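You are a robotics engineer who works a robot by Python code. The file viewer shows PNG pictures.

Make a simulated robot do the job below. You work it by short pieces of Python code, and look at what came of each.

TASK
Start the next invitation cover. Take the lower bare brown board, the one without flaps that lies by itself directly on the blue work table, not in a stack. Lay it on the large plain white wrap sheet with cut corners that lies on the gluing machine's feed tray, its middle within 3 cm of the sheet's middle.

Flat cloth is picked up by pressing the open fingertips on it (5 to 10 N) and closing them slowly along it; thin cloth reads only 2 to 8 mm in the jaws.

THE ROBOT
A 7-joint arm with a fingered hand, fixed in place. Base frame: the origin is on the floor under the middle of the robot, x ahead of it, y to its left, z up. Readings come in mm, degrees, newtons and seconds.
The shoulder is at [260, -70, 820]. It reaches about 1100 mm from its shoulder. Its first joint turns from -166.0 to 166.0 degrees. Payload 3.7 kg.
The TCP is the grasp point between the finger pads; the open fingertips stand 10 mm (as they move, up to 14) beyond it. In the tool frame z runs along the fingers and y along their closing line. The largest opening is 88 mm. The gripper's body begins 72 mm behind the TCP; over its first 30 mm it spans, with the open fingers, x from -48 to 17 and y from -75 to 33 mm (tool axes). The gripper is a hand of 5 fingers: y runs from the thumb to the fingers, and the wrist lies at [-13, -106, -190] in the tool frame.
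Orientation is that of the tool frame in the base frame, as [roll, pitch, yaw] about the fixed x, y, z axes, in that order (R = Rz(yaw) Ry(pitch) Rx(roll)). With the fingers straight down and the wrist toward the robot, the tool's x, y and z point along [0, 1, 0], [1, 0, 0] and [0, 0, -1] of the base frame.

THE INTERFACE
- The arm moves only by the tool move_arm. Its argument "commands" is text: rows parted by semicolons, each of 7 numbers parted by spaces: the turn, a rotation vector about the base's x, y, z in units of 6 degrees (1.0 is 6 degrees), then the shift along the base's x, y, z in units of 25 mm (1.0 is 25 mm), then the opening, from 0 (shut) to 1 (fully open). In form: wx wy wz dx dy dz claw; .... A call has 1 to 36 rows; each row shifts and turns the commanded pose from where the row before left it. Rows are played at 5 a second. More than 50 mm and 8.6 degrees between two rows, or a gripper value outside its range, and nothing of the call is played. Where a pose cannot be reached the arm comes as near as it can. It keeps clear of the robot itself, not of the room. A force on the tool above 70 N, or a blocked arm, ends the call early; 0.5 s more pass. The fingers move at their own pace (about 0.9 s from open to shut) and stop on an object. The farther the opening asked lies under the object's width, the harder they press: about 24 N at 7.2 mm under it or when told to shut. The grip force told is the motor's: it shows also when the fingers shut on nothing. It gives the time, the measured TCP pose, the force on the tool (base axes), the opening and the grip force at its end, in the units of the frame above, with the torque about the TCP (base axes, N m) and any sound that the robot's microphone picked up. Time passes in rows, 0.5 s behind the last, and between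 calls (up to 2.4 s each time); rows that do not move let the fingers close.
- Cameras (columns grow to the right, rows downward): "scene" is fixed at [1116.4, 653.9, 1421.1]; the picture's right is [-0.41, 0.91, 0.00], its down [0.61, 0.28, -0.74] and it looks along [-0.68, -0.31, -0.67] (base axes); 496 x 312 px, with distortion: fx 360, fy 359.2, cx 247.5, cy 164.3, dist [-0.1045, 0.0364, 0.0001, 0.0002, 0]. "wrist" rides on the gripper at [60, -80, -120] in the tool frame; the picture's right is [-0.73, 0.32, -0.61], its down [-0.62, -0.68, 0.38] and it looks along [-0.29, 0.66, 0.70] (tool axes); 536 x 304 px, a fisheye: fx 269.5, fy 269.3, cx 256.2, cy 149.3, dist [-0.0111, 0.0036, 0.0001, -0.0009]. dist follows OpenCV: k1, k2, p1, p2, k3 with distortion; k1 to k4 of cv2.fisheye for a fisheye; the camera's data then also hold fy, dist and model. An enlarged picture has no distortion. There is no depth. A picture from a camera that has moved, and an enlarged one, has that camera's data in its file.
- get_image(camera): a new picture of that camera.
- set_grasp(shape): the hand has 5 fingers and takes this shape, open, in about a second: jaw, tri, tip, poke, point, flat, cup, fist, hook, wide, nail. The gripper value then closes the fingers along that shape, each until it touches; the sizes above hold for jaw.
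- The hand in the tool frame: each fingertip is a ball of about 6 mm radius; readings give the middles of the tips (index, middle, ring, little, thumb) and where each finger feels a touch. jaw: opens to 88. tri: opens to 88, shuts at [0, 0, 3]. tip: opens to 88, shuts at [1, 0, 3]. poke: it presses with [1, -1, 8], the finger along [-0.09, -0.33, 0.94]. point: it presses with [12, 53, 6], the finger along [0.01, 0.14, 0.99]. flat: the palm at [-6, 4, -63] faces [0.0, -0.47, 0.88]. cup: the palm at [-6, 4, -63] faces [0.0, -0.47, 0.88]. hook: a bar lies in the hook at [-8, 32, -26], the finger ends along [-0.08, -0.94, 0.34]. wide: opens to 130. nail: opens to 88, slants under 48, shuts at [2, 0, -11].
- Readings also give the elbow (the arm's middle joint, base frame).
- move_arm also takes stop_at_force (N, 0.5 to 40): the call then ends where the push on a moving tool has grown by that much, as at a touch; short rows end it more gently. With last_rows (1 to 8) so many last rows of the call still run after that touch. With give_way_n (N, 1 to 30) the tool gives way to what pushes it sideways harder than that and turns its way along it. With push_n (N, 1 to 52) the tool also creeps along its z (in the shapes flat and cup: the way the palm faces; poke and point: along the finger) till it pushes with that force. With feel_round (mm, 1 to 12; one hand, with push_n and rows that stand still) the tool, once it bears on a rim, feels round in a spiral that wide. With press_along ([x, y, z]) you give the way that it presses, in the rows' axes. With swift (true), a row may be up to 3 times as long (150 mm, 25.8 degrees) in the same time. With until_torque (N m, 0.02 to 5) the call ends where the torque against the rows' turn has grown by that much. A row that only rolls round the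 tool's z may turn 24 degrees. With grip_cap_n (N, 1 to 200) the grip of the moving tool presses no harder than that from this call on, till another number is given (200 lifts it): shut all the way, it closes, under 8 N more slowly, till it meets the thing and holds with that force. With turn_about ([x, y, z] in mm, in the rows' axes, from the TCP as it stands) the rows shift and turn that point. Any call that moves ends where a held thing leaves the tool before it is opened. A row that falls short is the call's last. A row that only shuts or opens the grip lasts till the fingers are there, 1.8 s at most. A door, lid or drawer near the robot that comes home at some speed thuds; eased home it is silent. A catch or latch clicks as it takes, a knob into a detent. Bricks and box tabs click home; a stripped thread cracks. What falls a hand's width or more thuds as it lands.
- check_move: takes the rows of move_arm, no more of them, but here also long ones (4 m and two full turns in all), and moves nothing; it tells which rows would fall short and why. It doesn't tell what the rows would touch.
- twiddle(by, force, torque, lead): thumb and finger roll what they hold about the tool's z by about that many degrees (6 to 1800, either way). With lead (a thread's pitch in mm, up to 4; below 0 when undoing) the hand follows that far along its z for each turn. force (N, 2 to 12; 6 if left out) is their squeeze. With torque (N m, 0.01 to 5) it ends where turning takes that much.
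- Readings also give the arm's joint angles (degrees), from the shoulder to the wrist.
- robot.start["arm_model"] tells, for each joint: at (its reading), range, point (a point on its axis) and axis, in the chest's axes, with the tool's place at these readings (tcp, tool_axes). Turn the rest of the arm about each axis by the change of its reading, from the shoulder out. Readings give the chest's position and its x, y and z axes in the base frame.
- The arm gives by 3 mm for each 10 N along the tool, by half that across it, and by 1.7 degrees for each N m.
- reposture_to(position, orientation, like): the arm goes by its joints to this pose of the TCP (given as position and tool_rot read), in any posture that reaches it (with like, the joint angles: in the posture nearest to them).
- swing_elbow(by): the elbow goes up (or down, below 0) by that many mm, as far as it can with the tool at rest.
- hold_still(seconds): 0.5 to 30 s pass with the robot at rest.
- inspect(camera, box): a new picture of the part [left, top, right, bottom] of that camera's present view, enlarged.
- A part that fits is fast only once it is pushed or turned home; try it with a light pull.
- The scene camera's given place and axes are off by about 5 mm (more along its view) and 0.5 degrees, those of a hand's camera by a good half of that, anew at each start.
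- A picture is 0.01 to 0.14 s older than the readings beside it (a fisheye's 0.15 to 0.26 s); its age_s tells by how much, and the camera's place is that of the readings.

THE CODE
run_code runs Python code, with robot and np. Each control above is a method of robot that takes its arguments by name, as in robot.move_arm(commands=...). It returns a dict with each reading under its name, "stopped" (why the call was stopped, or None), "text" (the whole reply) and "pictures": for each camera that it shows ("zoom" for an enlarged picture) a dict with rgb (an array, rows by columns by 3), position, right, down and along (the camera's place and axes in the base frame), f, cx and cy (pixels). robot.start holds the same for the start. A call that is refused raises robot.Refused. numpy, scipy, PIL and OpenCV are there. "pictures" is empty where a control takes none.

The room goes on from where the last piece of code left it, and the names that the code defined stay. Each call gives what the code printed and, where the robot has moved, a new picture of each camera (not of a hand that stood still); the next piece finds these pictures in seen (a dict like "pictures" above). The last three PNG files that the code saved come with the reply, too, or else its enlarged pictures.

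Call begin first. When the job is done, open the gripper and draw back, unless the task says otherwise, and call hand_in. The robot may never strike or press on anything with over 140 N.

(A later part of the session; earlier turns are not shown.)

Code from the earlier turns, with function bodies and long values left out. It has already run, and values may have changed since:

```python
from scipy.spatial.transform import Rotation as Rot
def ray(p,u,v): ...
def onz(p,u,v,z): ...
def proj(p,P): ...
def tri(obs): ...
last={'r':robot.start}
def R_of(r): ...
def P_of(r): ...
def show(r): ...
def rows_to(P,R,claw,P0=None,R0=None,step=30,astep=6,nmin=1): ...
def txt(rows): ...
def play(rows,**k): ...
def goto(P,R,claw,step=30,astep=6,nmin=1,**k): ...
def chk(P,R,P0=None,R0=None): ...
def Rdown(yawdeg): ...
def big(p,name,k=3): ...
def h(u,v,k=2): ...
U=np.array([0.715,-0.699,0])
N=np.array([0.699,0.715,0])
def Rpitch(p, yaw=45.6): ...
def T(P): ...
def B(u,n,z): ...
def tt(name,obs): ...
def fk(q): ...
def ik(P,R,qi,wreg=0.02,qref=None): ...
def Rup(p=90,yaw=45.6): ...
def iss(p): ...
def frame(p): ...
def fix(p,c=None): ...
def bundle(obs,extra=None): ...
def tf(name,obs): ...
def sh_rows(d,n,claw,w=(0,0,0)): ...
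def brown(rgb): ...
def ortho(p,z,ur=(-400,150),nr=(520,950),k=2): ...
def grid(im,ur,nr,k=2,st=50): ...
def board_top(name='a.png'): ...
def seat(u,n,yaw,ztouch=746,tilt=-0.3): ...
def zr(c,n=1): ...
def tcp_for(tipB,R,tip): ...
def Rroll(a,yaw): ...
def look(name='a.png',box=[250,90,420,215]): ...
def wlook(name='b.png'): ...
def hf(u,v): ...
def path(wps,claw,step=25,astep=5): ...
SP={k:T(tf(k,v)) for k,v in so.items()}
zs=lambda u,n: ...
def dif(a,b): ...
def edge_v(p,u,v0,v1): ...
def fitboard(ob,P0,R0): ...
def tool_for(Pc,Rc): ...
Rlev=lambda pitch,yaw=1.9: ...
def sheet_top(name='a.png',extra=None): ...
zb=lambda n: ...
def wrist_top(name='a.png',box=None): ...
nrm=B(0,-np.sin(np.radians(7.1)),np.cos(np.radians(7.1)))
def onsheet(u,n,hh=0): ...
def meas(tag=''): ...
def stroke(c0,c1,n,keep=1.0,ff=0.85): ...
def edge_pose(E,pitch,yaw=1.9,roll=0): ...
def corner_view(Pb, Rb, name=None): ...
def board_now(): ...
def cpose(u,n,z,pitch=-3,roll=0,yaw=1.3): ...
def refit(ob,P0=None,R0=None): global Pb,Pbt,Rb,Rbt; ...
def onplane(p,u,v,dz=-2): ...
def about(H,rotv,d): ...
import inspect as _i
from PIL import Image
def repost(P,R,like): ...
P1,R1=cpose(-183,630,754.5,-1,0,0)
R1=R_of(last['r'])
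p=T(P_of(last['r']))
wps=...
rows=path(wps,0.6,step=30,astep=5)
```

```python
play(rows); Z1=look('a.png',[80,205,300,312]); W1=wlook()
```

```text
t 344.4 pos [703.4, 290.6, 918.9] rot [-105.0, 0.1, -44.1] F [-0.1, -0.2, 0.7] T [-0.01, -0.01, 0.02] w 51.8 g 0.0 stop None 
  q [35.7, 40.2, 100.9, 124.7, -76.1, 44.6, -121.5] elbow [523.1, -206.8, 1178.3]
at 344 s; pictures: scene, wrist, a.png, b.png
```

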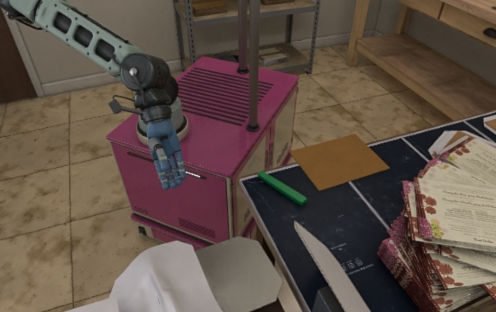

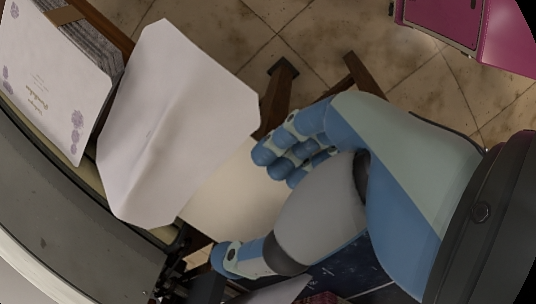

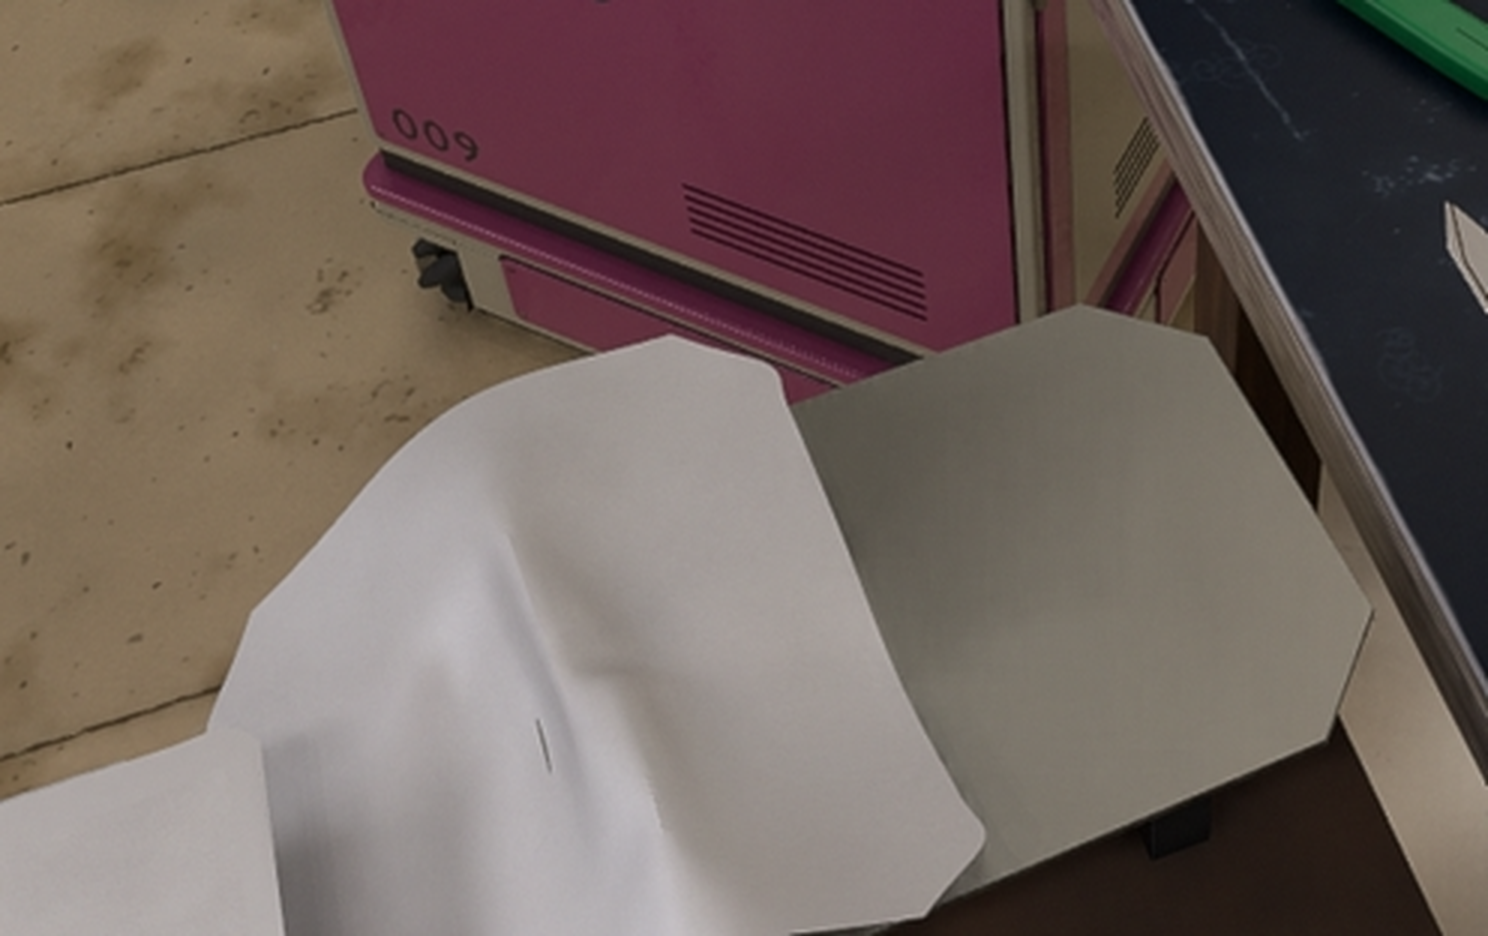

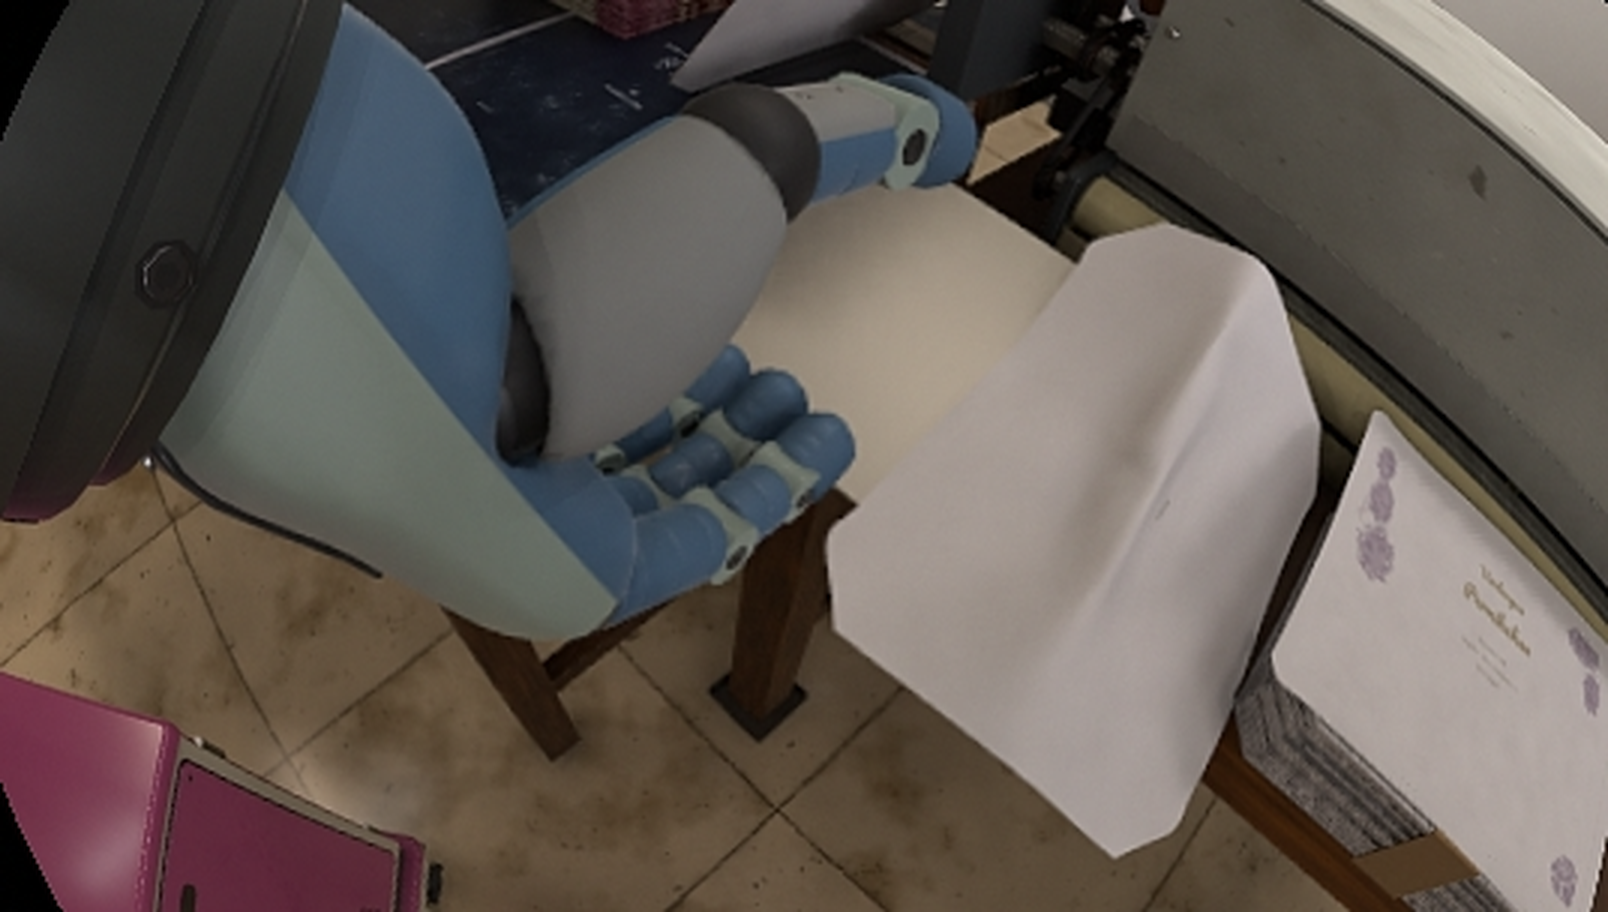

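```python
print(SP)
pp={'A':((672,335),(835,630)),'B':((778,370),(828,535)),'C':((985,835),(1090,245)),'D':((928,915),(1165,225)),'E':((255,610),(1115,857)),'slit':((545,745),(1162,510))}
for k,(a,b) in pp.items():
    try: o=tri([(Z1,*h(*a,3)),(W1,*hf(*b))])
    except Exception as e: print(e); break
    print(k,o)
```

```text
{'rn': array([394.2, 791.9, 747.6]), 'nr': array([366. , 761.7, 745.6]), 'rf': array([387.3, 963.6, 769.5]), 'fr': array([356.8, 988.9, 773.3]), 'fl': array([147.9, 983.1, 772.1]), 'lf': array([121.1, 953.7, 769. ]), 'ln': array([126.6, 781.6, 747. ]), 'nl': array([156.2, 754.1, 743.5])}
A (array([730.1, 302.5, 734. ]), [3.8, 3.8])
B (array([728. , 344.6, 735.7]), [3.9, 3.9])
C (array([863. , 497.1, 785.4]), [4.4, 4.4])
D (array([898. , 498.3, 808.1]), [2.8, 2.8])
E (array([861. , 210.5, 688. ]), [1.5, 1.5])
slit (array([881.2, 357.2, 751.5]), [2.9, 2.9])
at 344 s; pictures: none, as the robot has not moved
```

```python
for k,(a,b) in pp.items():
    o=tri([(fix(Z1),*h(*a,3)),(fix(W1),*hf(*b))]); t=T(o[0]); print(k,t,o[1],'above tray plane',round(t[2]-zs(t[0],t[1]),1))
ur=(80,520);nr=(680,1060)
Image.fromarray(np.hstack([grid(ortho(Z1,lambda u,n:zs(u,n),ur,nr),ur,nr),grid(ortho(W1,lambda u,n:zs(u,n),ur,nr),ur,nr)])).save('a.png')
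```

```text
A [310.2 727.  742.6] [0.2, 0.2] above tray plane 2.4
B [279.8 755.1 743.1] [0.5, 0.5] above tray plane -0.7
C [269.9 956.1 787.6] [0.0, 0.0] above tray plane 18.7
D [294.  980.9 809.6] [1.1, 1.1] above tray plane 37.6
E [464.9 751.6 697.6] [0.2, 0.2] above tray plane -45.8
slit [379.2 868.5 756.5] [0.1, 0.1] above tray plane -1.5
at 344 s; pictures: a.png
```

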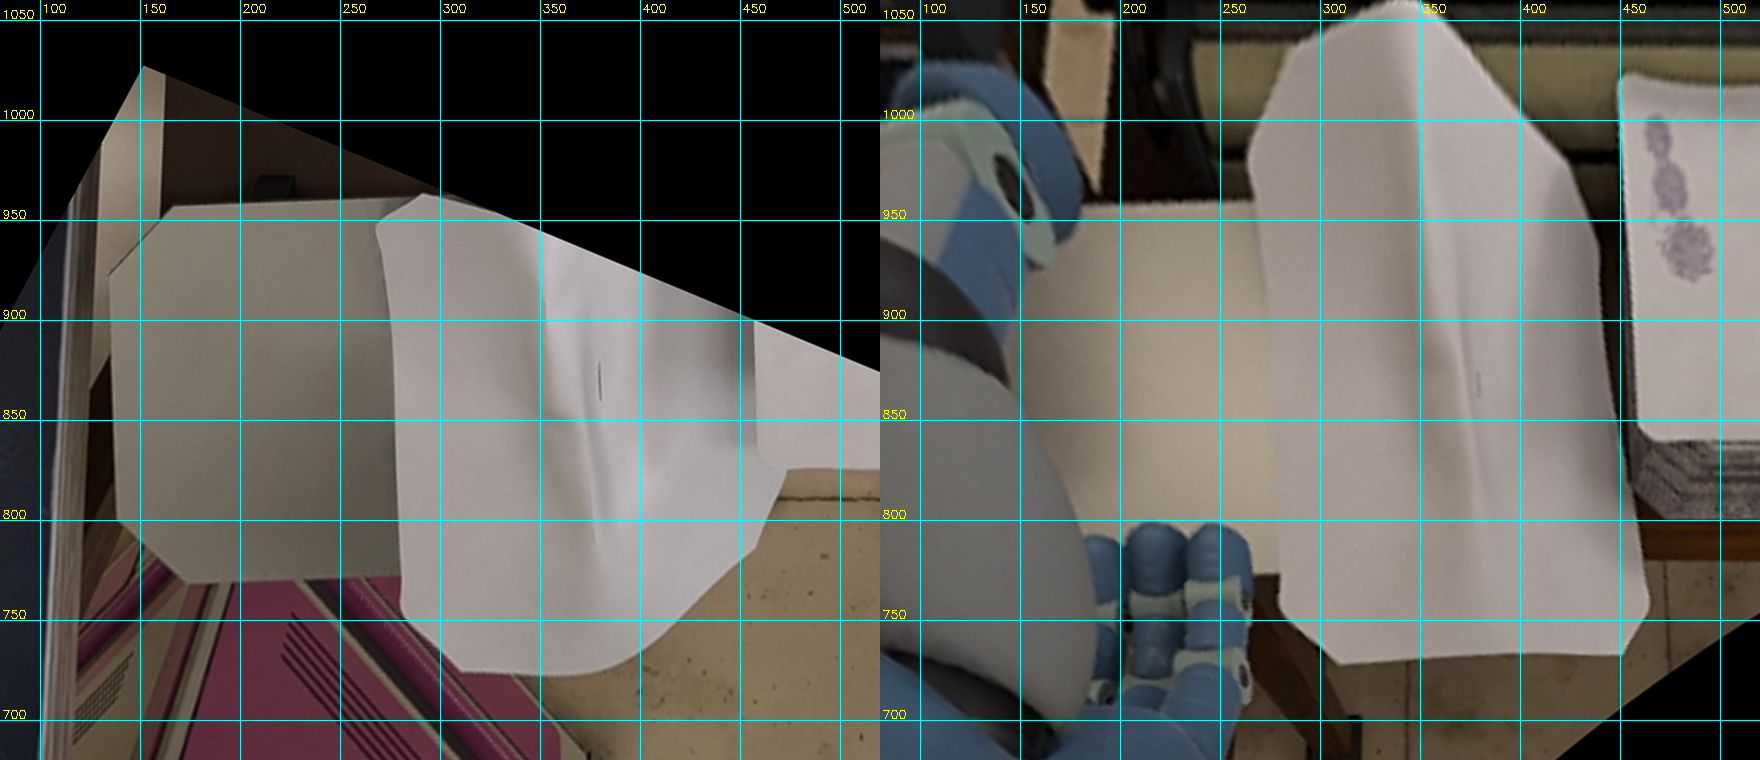

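```python
goto(B(330,700,1010),Rup(75),0.6)
try:
    repost(B(330,720,1010),Rdown(45.6),[-24,7,19,100,1,37,-5])
except robot.Refused as e: print(e)
```

```text
t 346.2 pos [725.0, 269.2, 1011.1] rot [-105.2, 0.0, -44.8] F [-0.4, -0.7, 0.1] T [0.0, 0.0, -0.02] w 51.8 g 0.0 stop None 
  q [40.5, 42.5, 110.5, 115.5, -65.8, 54.9, -134.3] elbow [516.1, -237.9, 1171.3]
t 350.0 pos [739.5, 285.1, 1009.8] rot [-179.9, -0.1, 135.8] F [0.4, 0.0, -0.3] T [0.01, -0.03, 0.0] w 51.8 g 0.1 stop None 
  q [-9.7, 6.0, 25.5, 101.4, 7.3, 37.1, -15.9] elbow [344.5, -39.0, 1281.2]
at 350 s; pictures: scene, wrist
```

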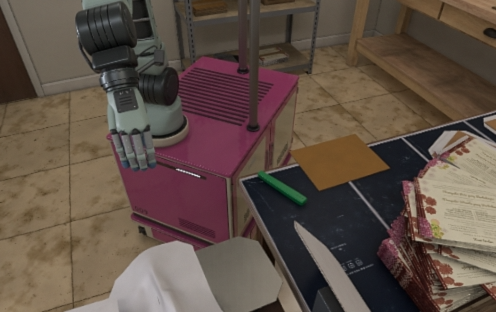

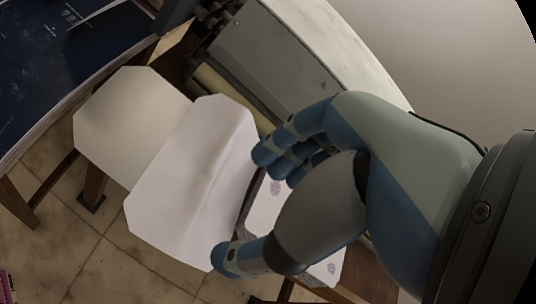

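```python
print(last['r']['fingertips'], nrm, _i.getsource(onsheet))
Rtray=Rot.from_rotvec(U*7.1,degrees=True)
def Rt(yaw): return Rtray*Rdown(45.6+yaw)
goto(onsheet(305,825,45),Rt(0),0.6,step=25)
print(T(P_of(last['r'])))
r=goto(onsheet(305,825,2),Rt(0),0.6,step=3,stop_at_force=2.0)
def tips(r=None):
    r=r or last['r']; P=P_of(r)+R_of(r).apply(np.array(r['fingertips'])); 
    return [(round(t[0]),round(t[1]),round(t[2]-zs(t[0],t[1]),1)) for t in map(T,P)], r['touch']
print(tips()); Z=look('a.png',[80,205,300,312])
```

```text
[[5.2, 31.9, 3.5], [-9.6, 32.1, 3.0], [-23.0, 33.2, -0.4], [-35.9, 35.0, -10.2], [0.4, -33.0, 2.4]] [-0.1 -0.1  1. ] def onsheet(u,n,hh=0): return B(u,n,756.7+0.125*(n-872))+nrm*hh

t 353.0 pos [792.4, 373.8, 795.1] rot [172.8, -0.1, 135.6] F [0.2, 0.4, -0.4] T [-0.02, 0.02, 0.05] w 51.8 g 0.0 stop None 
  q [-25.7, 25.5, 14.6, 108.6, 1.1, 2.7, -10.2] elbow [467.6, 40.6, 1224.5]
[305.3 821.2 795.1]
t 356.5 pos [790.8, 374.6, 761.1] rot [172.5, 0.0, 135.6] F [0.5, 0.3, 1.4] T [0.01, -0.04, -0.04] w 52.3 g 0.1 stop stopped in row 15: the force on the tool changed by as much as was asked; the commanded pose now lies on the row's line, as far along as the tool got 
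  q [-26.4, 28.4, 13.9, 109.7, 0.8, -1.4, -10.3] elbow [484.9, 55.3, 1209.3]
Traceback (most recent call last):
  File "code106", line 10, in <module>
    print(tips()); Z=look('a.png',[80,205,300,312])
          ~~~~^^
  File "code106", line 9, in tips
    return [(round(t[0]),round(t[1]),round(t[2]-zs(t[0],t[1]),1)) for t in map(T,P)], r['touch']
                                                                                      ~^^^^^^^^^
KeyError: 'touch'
at 356 s; pictures: scene, wrist
```

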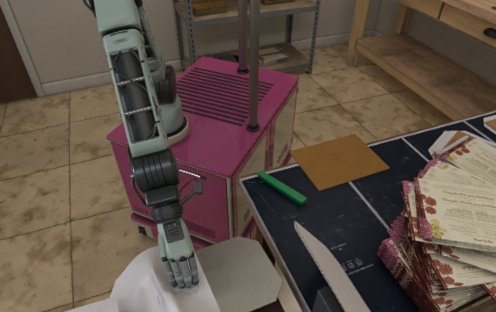

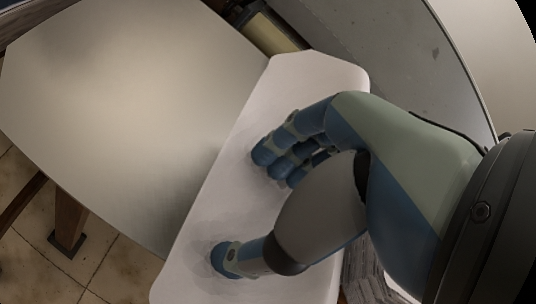

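```python
def tips(r=None):
    r=r or last['r']; P=P_of(r)+R_of(r).apply(np.array(r['fingertips'])); 
    return [(round(t[0]),round(t[1]),float(round(t[2]-zs(t[0],t[1]),1))) for t in map(T,P)], r.get('touch')
print(tips())
r=play(zr(0.6,3),push_n=3); print(tips())
r=play(sh_rows(-U*25,8,0.6),push_n=3); print(tips())
Z=look('a.png',[80,205,300,312]); wrist_top('b.png')
```

```text
([(298, 853, 5.8), (313, 853, 6.3), (327, 853, 9.8), (340, 854, 19.7), (303, 788, 6.5)], None)
t 357.4 pos [790.7, 374.9, 760.9] rot [172.5, 0.0, 135.6] F [-0.6, -0.5, 2.5] T [0.01, 0.03, 0.0] w 52.1 g 0.0 stop None 
  q [-26.6, 28.4, 13.7, 109.7, 0.9, -1.5, -10.3] elbow [484.9, 55.3, 1209.3]
([(298, 853, 5.6), (313, 853, 6.1), (326, 854, 9.6), (339, 854, 19.4), (303, 788, 6.3)], None)
t 359.5 pos [774.6, 391.6, 761.8] rot [172.5, 0.0, 135.6] F [0.9, -0.2, 3.8] T [-0.01, 0.02, -0.01] w 32.0 g 0.5 stop None 
  q [-32.0, 27.8, 9.9, 110.1, 2.6, -1.8, -9.1] elbow [471.1, 70.9, 1211.5]
([(275, 844, 6.4), (289, 843, 6.6), (303, 837, 9.1), (315, 839, 19.2), (280, 799, 7.7)], None)
at 360 s; pictures: scene, wrist, a.png, b.png
```

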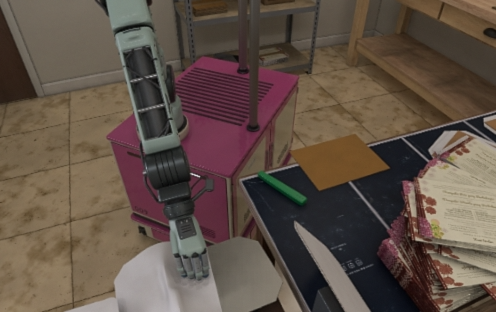

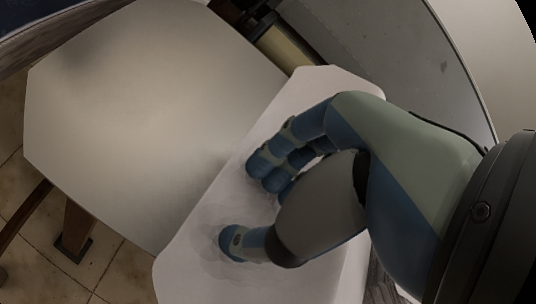

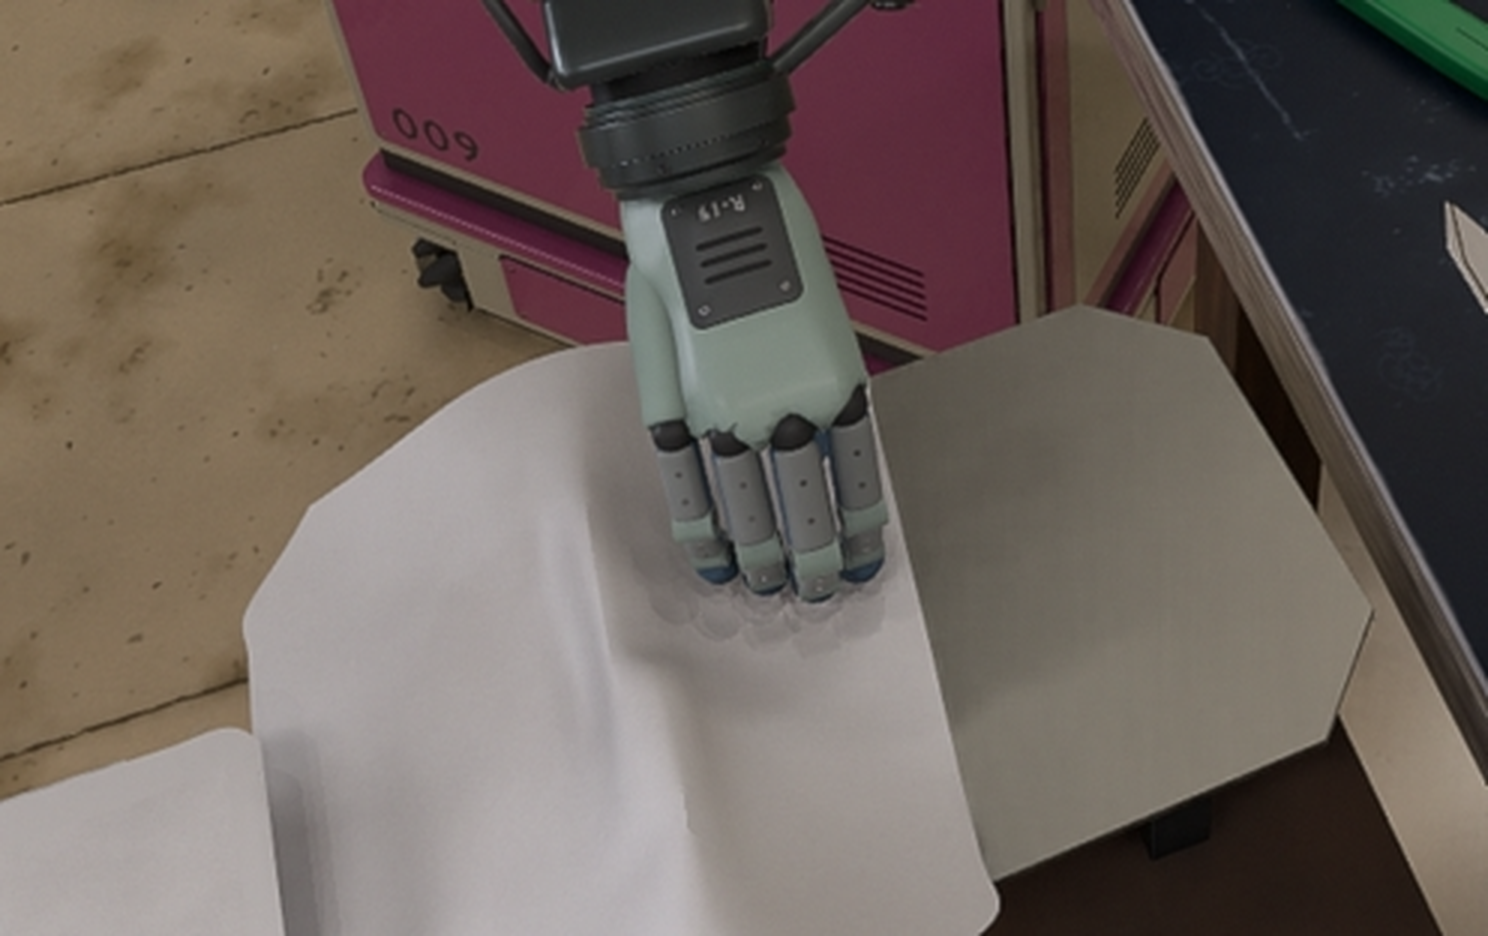

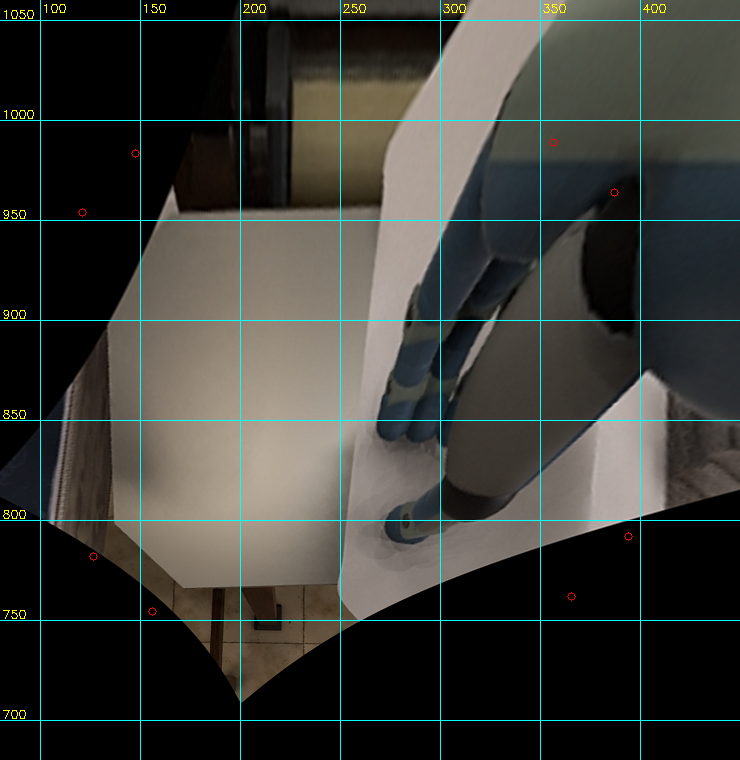

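```python
print(last['r']['text'])
r=play(sh_rows(nrm*30,4,0.6)); print(tips())
r=play(zr(1,3)); print(tips())
Z=look('a.png',[80,205,300,312]); wrist_top('b.png')
```

```text
time: 359.5
position: [774.6, 391.6, 761.8]
tool_rot: [172.5, 0.0, 135.6]
contact_force: [0.9, -0.2, 3.8]
ft_torque: [-0.01, 0.02, -0.01]
width: 32.0
grip_force: 0.5
shape: jaw
fingertips: [[5.1, 22.3, 3.5], [-8.8, 21.3, 3.3], [-22.8, 15.8, 0.7], [-35.0, 18.7, -9.3], [0.1, -22.6, 1.9]]
joint angles: [-32.0, 27.8, 9.9, 110.1, 2.6, -1.8, -9.1]
elbow: [471.1, 70.9, 1211.5]
joints allow a turn about the tool's z of: [210.0, -210.0]
chest position: [261.0, -0.5, 819.2]
chest axes: [[1.0, 0.0, -0.0011], [0.0, 1.0, -0.0003], [0.0011, 0.0003, 1.0]]
stops so far: 1, the hardest at 103 N
t 360.8 pos [771.9, 390.3, 790.3] rot [172.9, 0.0, 135.5] F [0.1, 0.3, 0.3] T [0.01, -0.04, 0.03] w 52.1 g 0.1 stop None 
  q [-31.9, 25.2, 10.1, 109.6, 2.7, 1.4, -8.9] elbow [457.8, 61.4, 1226.2]
([(274, 851, 36.1), (288, 850, 35.8), (303, 851, 38.3), (314, 851, 49.0), (279, 785, 36.8)], None)
t 362.0 pos [771.9, 390.2, 790.2] rot [172.9, 0.0, 135.5] F [-0.1, 0.3, -0.1] T [0.01, 0.03, 0.04] w 83.3 g 0.1 stop None 
  q [-31.9, 25.2, 10.1, 109.6, 2.7, 1.4, -8.9] elbow [457.8, 61.4, 1226.2]
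([(274, 867, 37.0), (289, 869, 35.1), (302, 868, 37.4), (315, 864, 55.4), (279, 768, 37.2)], None)
at 362 s; pictures: scene, wrist, a.png, b.png
```

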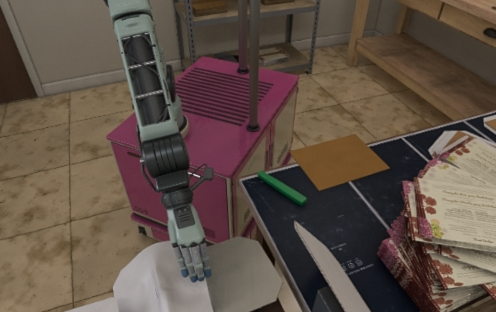

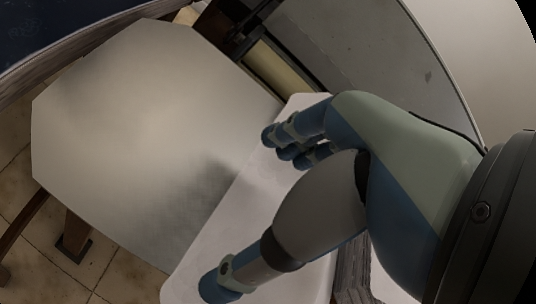

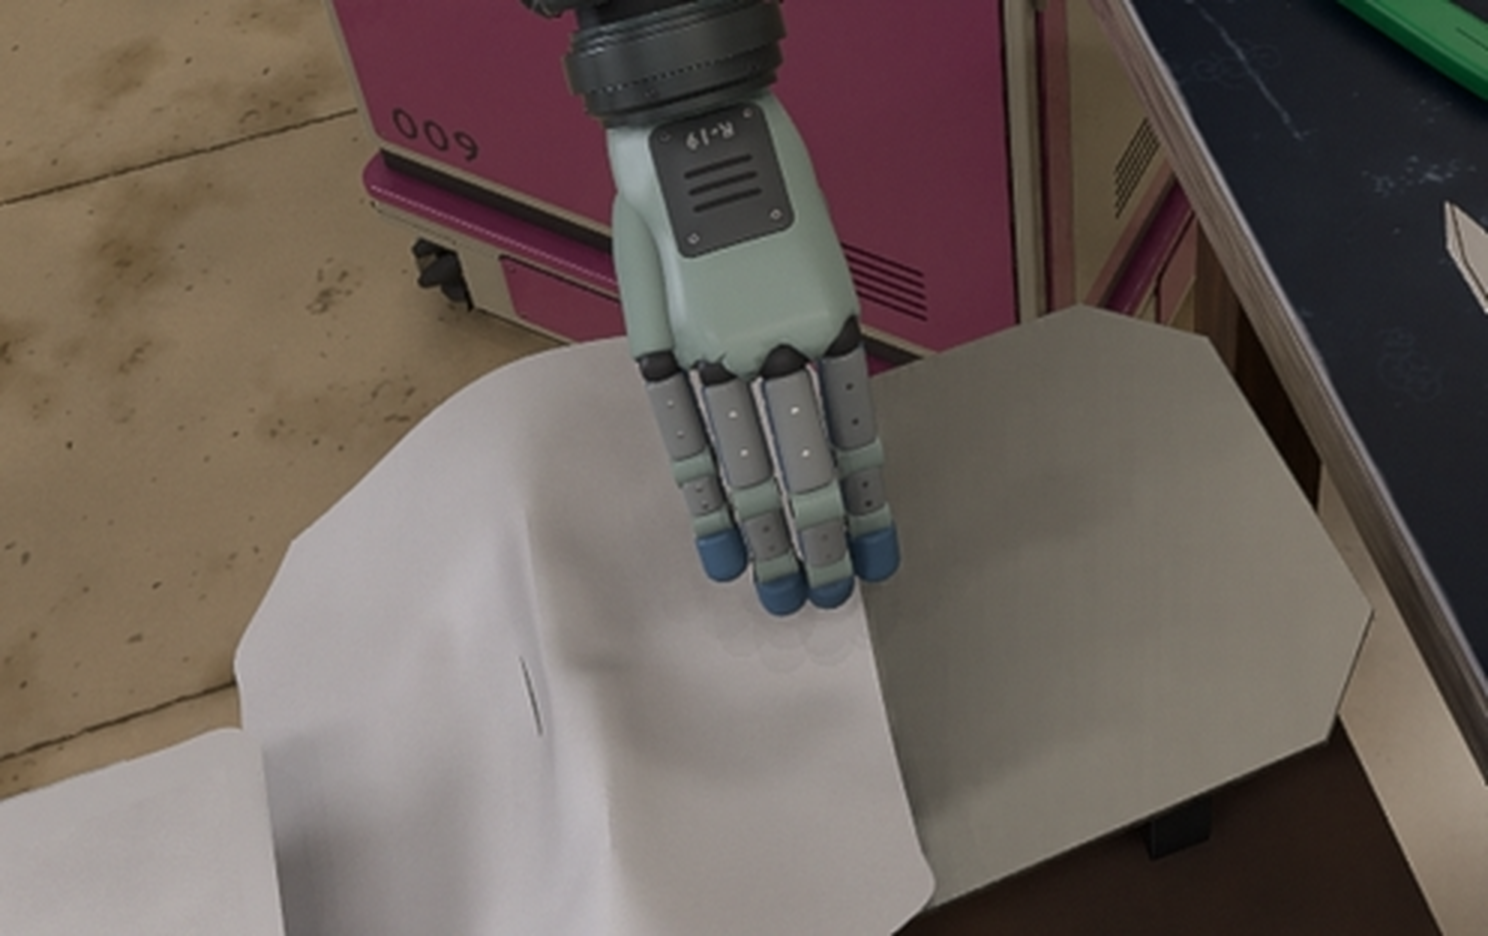

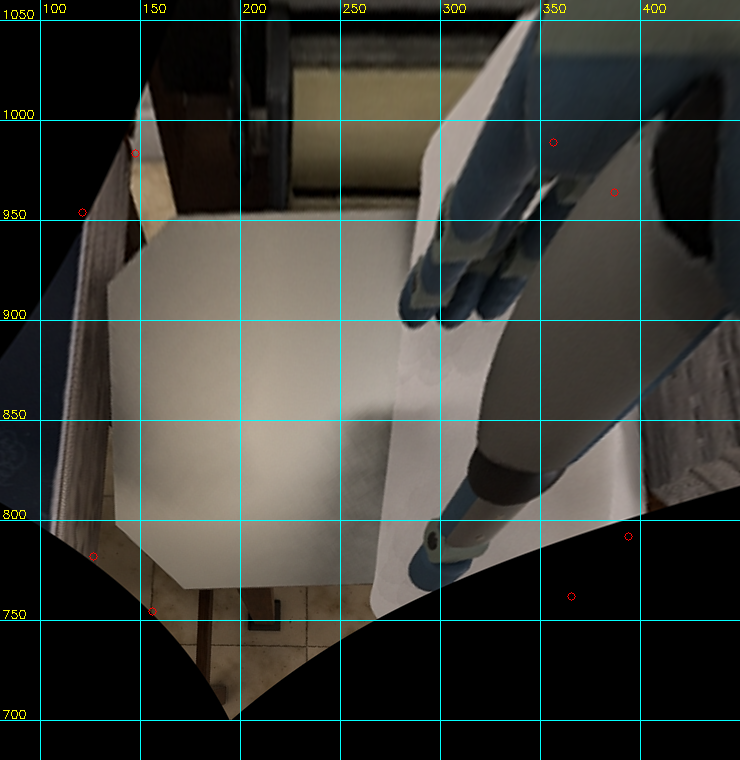

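```python
goto(onsheet(315,838,25),Rt(0),1,step=15)
r=goto(onsheet(315,838,2),Rt(0),1,step=3,stop_at_force=2.0); print(tips())
r=play(zr(1,3),push_n=3); print(tips())
for k in range(2):
    r=play(sh_rows(-U*25,7,1),push_n=3); print(tips())
    if r['width']<70 or r['stopped']: break
Z=look('a.png',[80,205,300,312]); wrist_top('b.png')
```

```text
t 363.0 pos [810.4, 375.9, 776.8] rot [172.9, 0.0, 135.5] F [0.0, -0.1, -0.1] T [-0.03, 0.0, 0.02] w 83.3 g 0.0 stop None 
  q [-24.8, 28.6, 15.0, 106.6, 1.0, 1.8, -11.3] elbow [490.7, 49.4, 1210.0]
t 364.9 pos [808.8, 377.6, 762.2] rot [172.7, 0.0, 135.6] F [0.3, -0.1, 1.4] T [0.02, -0.06, 0.0] w 83.2 g 0.0 stop stopped in row 7: the force on the tool changed by as much as was asked; the commanded pose now lies on the row's line, as far along as the tool got 
  q [-25.5, 29.8, 14.5, 107.1, 0.9, -0.1, -11.2] elbow [495.6, 55.6, 1206.7]
([(309, 884, 7.1), (323, 885, 5.6), (337, 885, 7.5), (351, 881, 25.5), (314, 785, 6.9)], None)
t 366.0 pos [809.2, 377.9, 763.0] rot [172.4, 0.1, 135.5] F [0.7, -0.3, 2.5] T [0.06, -0.12, -0.03] w 83.2 g 0.0 stop None 
  q [-25.5, 29.9, 14.5, 107.0, 0.9, -0.3, -11.2] elbow [498.3, 54.2, 1202.7]
([(309, 884, 8.0), (323, 885, 6.7), (337, 886, 8.5), (351, 881, 26.6), (314, 785, 7.4)], None)
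t 367.8 pos [790.5, 395.2, 760.8] rot [172.3, 0.1, 135.4] F [-0.3, -1.0, 3.8] T [0.1, -0.18, -0.04] w 83.2 g 0.1 stop None 
  q [-30.9, 29.2, 10.6, 107.7, 2.3, -0.9, -9.7] elbow [481.3, 73.7, 1205.8]
([(284, 884, 6.0), (298, 885, 4.6), (312, 885, 6.5), (325, 880, 24.5), (289, 785, 5.2)], None)
t 369.8 pos [773.1, 412.5, 761.3] rot [172.5, 0.0, 135.5] F [-0.4, 0.0, 1.5] T [0.08, -0.08, -0.04] w 82.7 g 0.1 stop None 
  q [-36.4, 28.7, 6.7, 108.1, 3.8, -1.2, -8.4] elbow [467.3, 88.1, 1209.0]
([(259, 884, 6.3), (273, 885, 4.9), (287, 885, 6.7), (301, 881, 24.8), (264, 785, 5.8)], None)
at 370 s; pictures: scene, wrist, a.png, b.png
```

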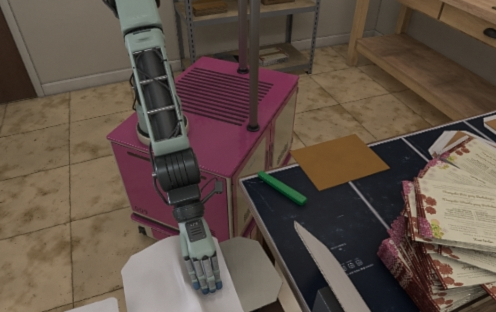

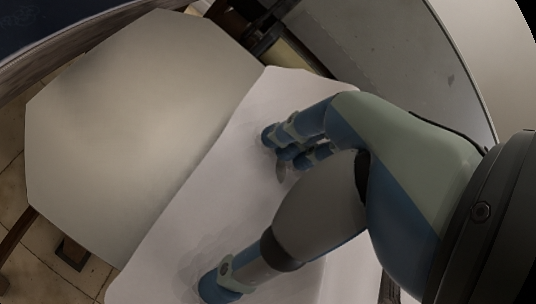

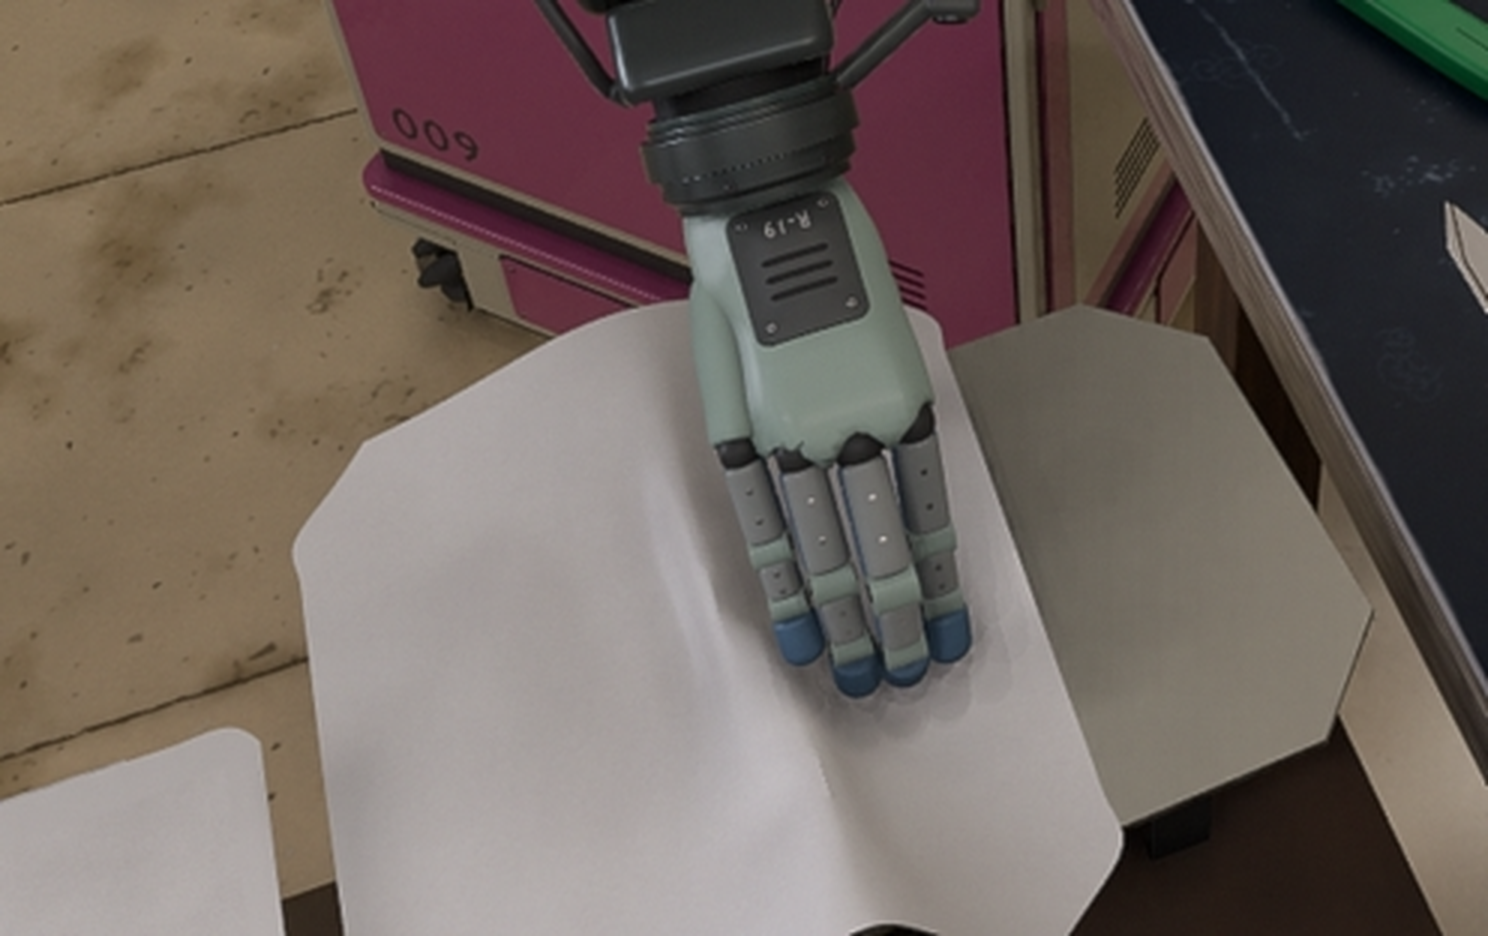

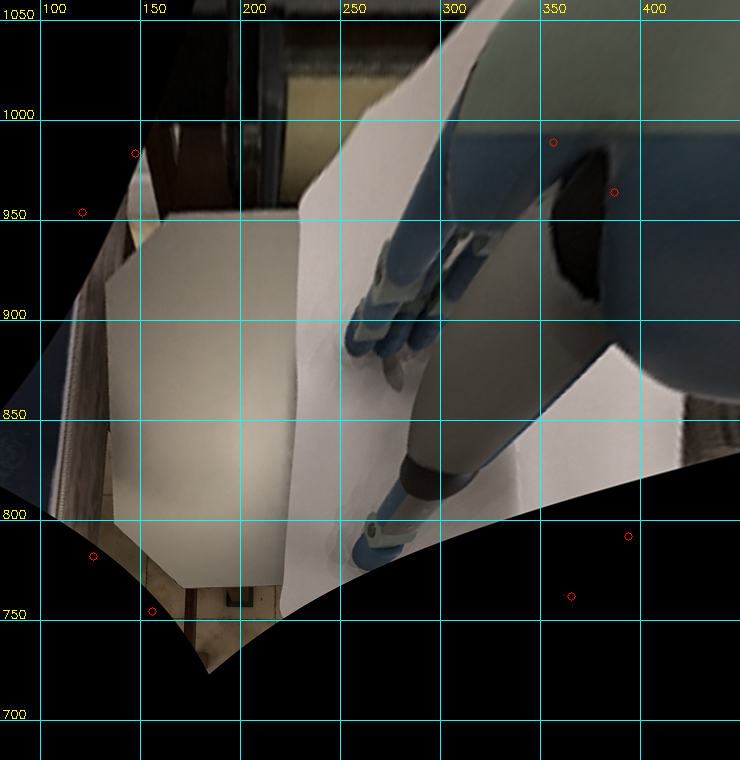

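```python
for k in range(2):
    r=play(sh_rows(-U*32,9,1),push_n=2.5); print(tips())
    if r['width']<70 or r['stopped']: break
play(sh_rows(nrm*12,4,1)); play(sh_rows(nrm*40,3,1))
goto(B(300,735,900),Rt(0),1,step=25)
Z1=look('a.png',[100,205,320,312]); W1=robot.get_image(camera='wrist')['pictures']['wrist']
ur=(80,480);nr=(680,1060)
Image.fromarray(np.hstack([grid(ortho(Z1,lambda u,n:zs(u,n),ur,nr),ur,nr),grid(ortho(W1,lambda u,n:zs(u,n),ur,nr),ur,nr)])).save('b.png')
```

```text
t 371.9 pos [749.7, 435.4, 761.3] rot [172.4, 0.0, 135.4] F [-0.1, -0.3, 4.5] T [0.13, -0.16, -0.03] w 83.2 g 0.0 stop None 
  q [-43.8, 28.5, 1.3, 108.3, 5.9, -1.4, -6.7] elbow [445.5, 111.2, 1209.2]
([(227, 884, 6.4), (240, 886, 4.0), (254, 885, 6.8), (268, 881, 24.9), (231, 785, 5.7)], None)
t 374.1 pos [727.3, 458.5, 762.9] rot [172.5, 0.0, 135.4] F [-0.7, -0.7, 1.5] T [0.08, -0.11, -0.04] w 83.0 g 0.0 stop None 
  q [-51.1, 28.6, -4.0, 108.1, 8.0, -1.1, -5.1] elbow [426.2, 128.9, 1210.5]
([(195, 885, 7.8), (209, 886, 6.0), (222, 886, 8.2), (236, 881, 26.3), (199, 786, 7.3)], None)
t 375.2 pos [725.5, 455.0, 773.5] rot [172.7, 0.0, 135.7] F [0.7, 0.0, 0.0] T [-0.03, 0.0, 0.05] w 83.0 g 0.1 stop None 
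  q [-51.4, 27.5, -4.4, 108.0, 7.9, 0.3, -5.1] elbow [420.9, 124.2, 1215.2]
t 376.4 pos [721.6, 453.6, 813.1] rot [172.7, 0.0, 135.7] F [-0.3, 0.4, 0.1] T [0.05, 0.02, -0.02] w 83.0 g 0.0 stop None 
  q [-53.2, 24.1, -6.5, 106.9, 7.8, 4.8, -4.7] elbow [398.0, 107.6, 1231.8]
t 378.3 pos [729.1, 315.2, 900.0] rot [173.1, 0.2, 135.5] F [0.6, 0.5, -0.1] T [-0.01, -0.02, -0.02] w 83.0 g 0.1 stop None 
  q [-23.5, 9.3, 14.4, 115.0, 15.7, 13.0, -22.7] elbow [359.8, -15.6, 1275.8]
at 378 s; pictures: scene, wrist, a.png, b.png
```

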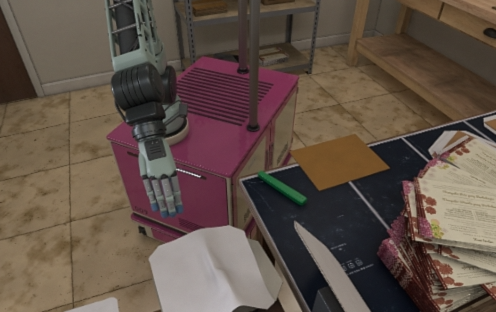

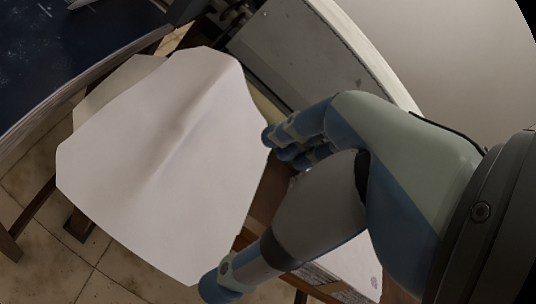

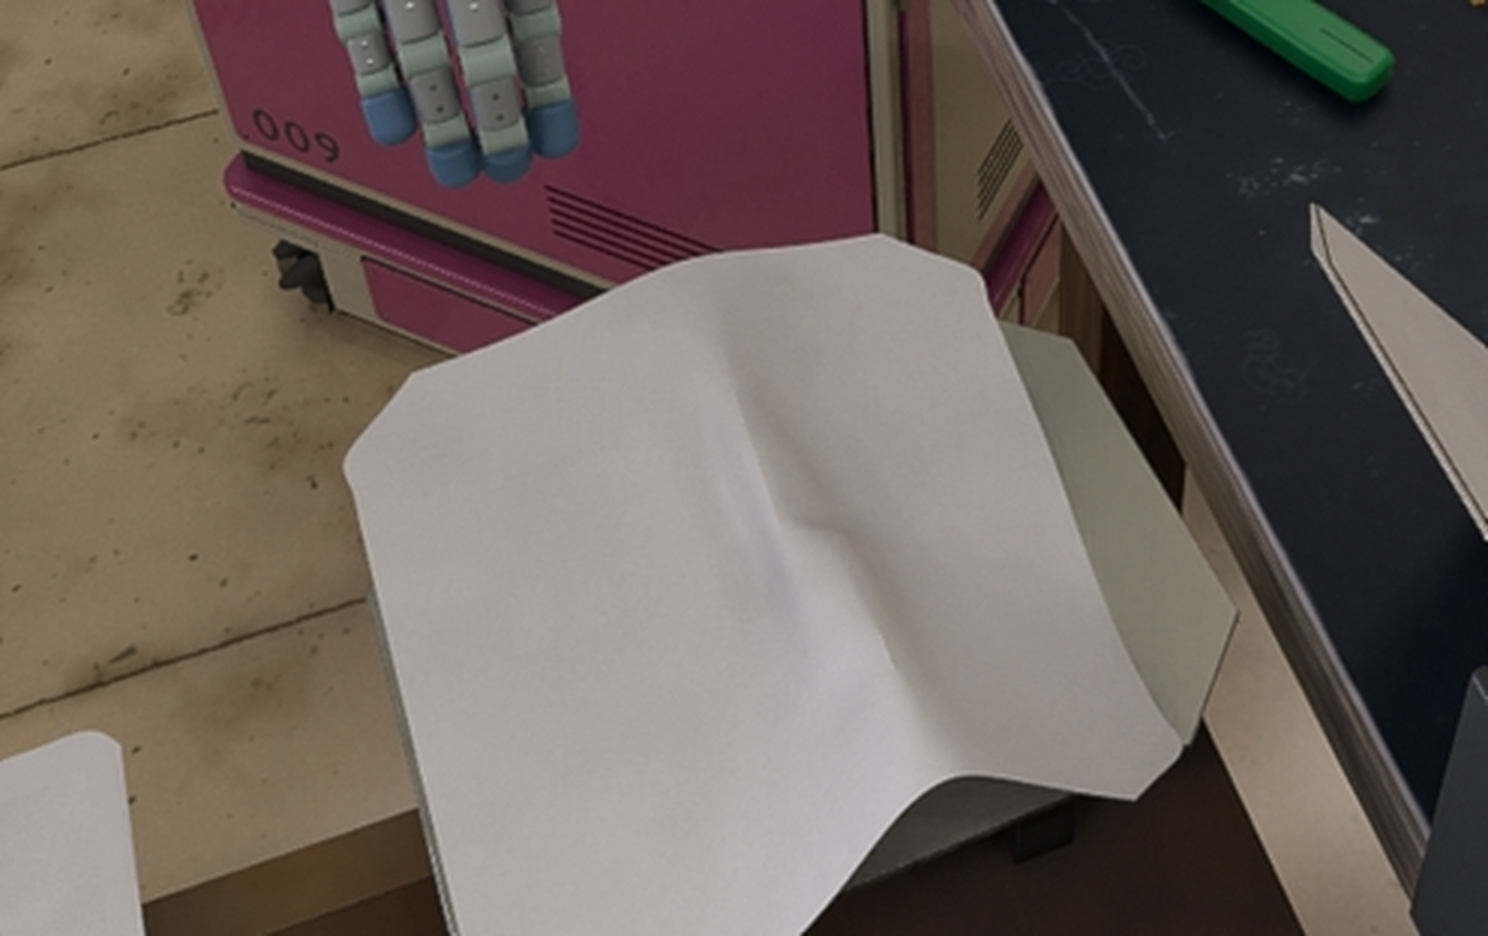

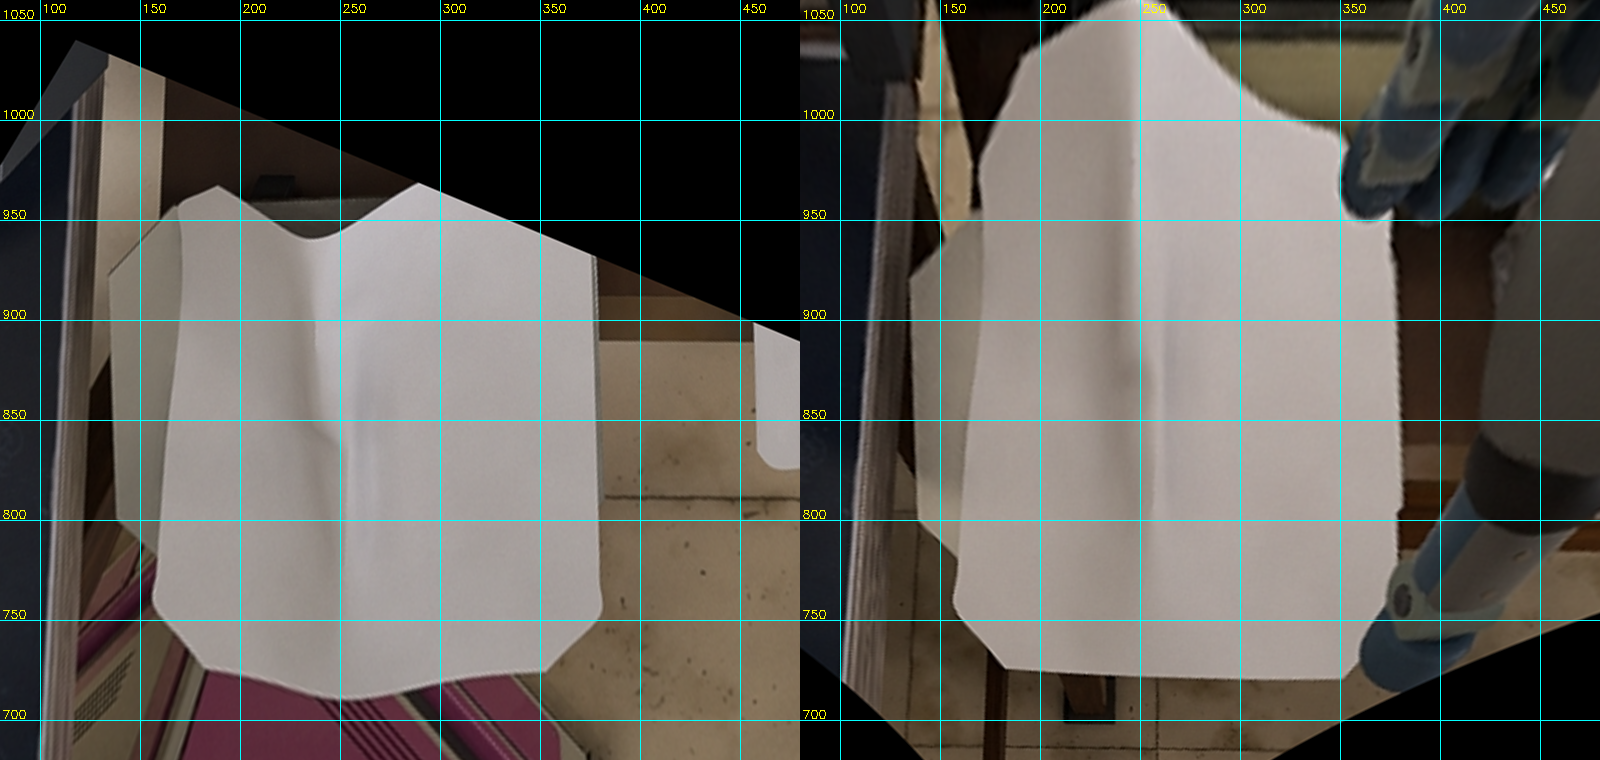

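```python
def Rs(yaw,tilt=1.0): return Rt(yaw)*Rot.from_euler('x',tilt,degrees=True)
v=Rs(0,5).apply([0,-50,0]); print('thumb height change for +5deg', v@nrm)
Pm=onsheet(268,858,60)
rows=path([(Pm,Rs(0,0)),(Pm,Rs(80,0))],1,step=25,astep=7); print(robot.check_move(commands=txt(rows))['text'])
rows2=rows_to(onsheet(268,858,9),Rs(80,0),1,Pm,Rs(80,0),step=30,astep=7)+rows_to(onsheet(262,862,9),Rs(-10,0),1,onsheet(268,858,9),Rs(80,0),step=30,astep=8)
print(len(rows+rows2),robot.check_move(commands=txt((rows+rows2)[:36]))['text'])
```

```text
thumb height change for +5deg 4.357786825288762
every row is in reach
fingertips at the last pose, as now bent (base frame): [[754.0, 458.0, 813.0], [765.0, 467.0, 813.0], [776.0, 475.0, 817.0], [786.0, 479.0, 835.0], [816.0, 379.0, 812.0]]
32 every row is in reach
fingertips at the last pose, as now bent (base frame): [[826.0, 465.0, 768.0], [835.0, 454.0, 766.0], [843.0, 443.0, 768.0], [848.0, 430.0, 784.0], [748.0, 403.0, 756.0]]
at 378 s; pictures: scene, wrist
```

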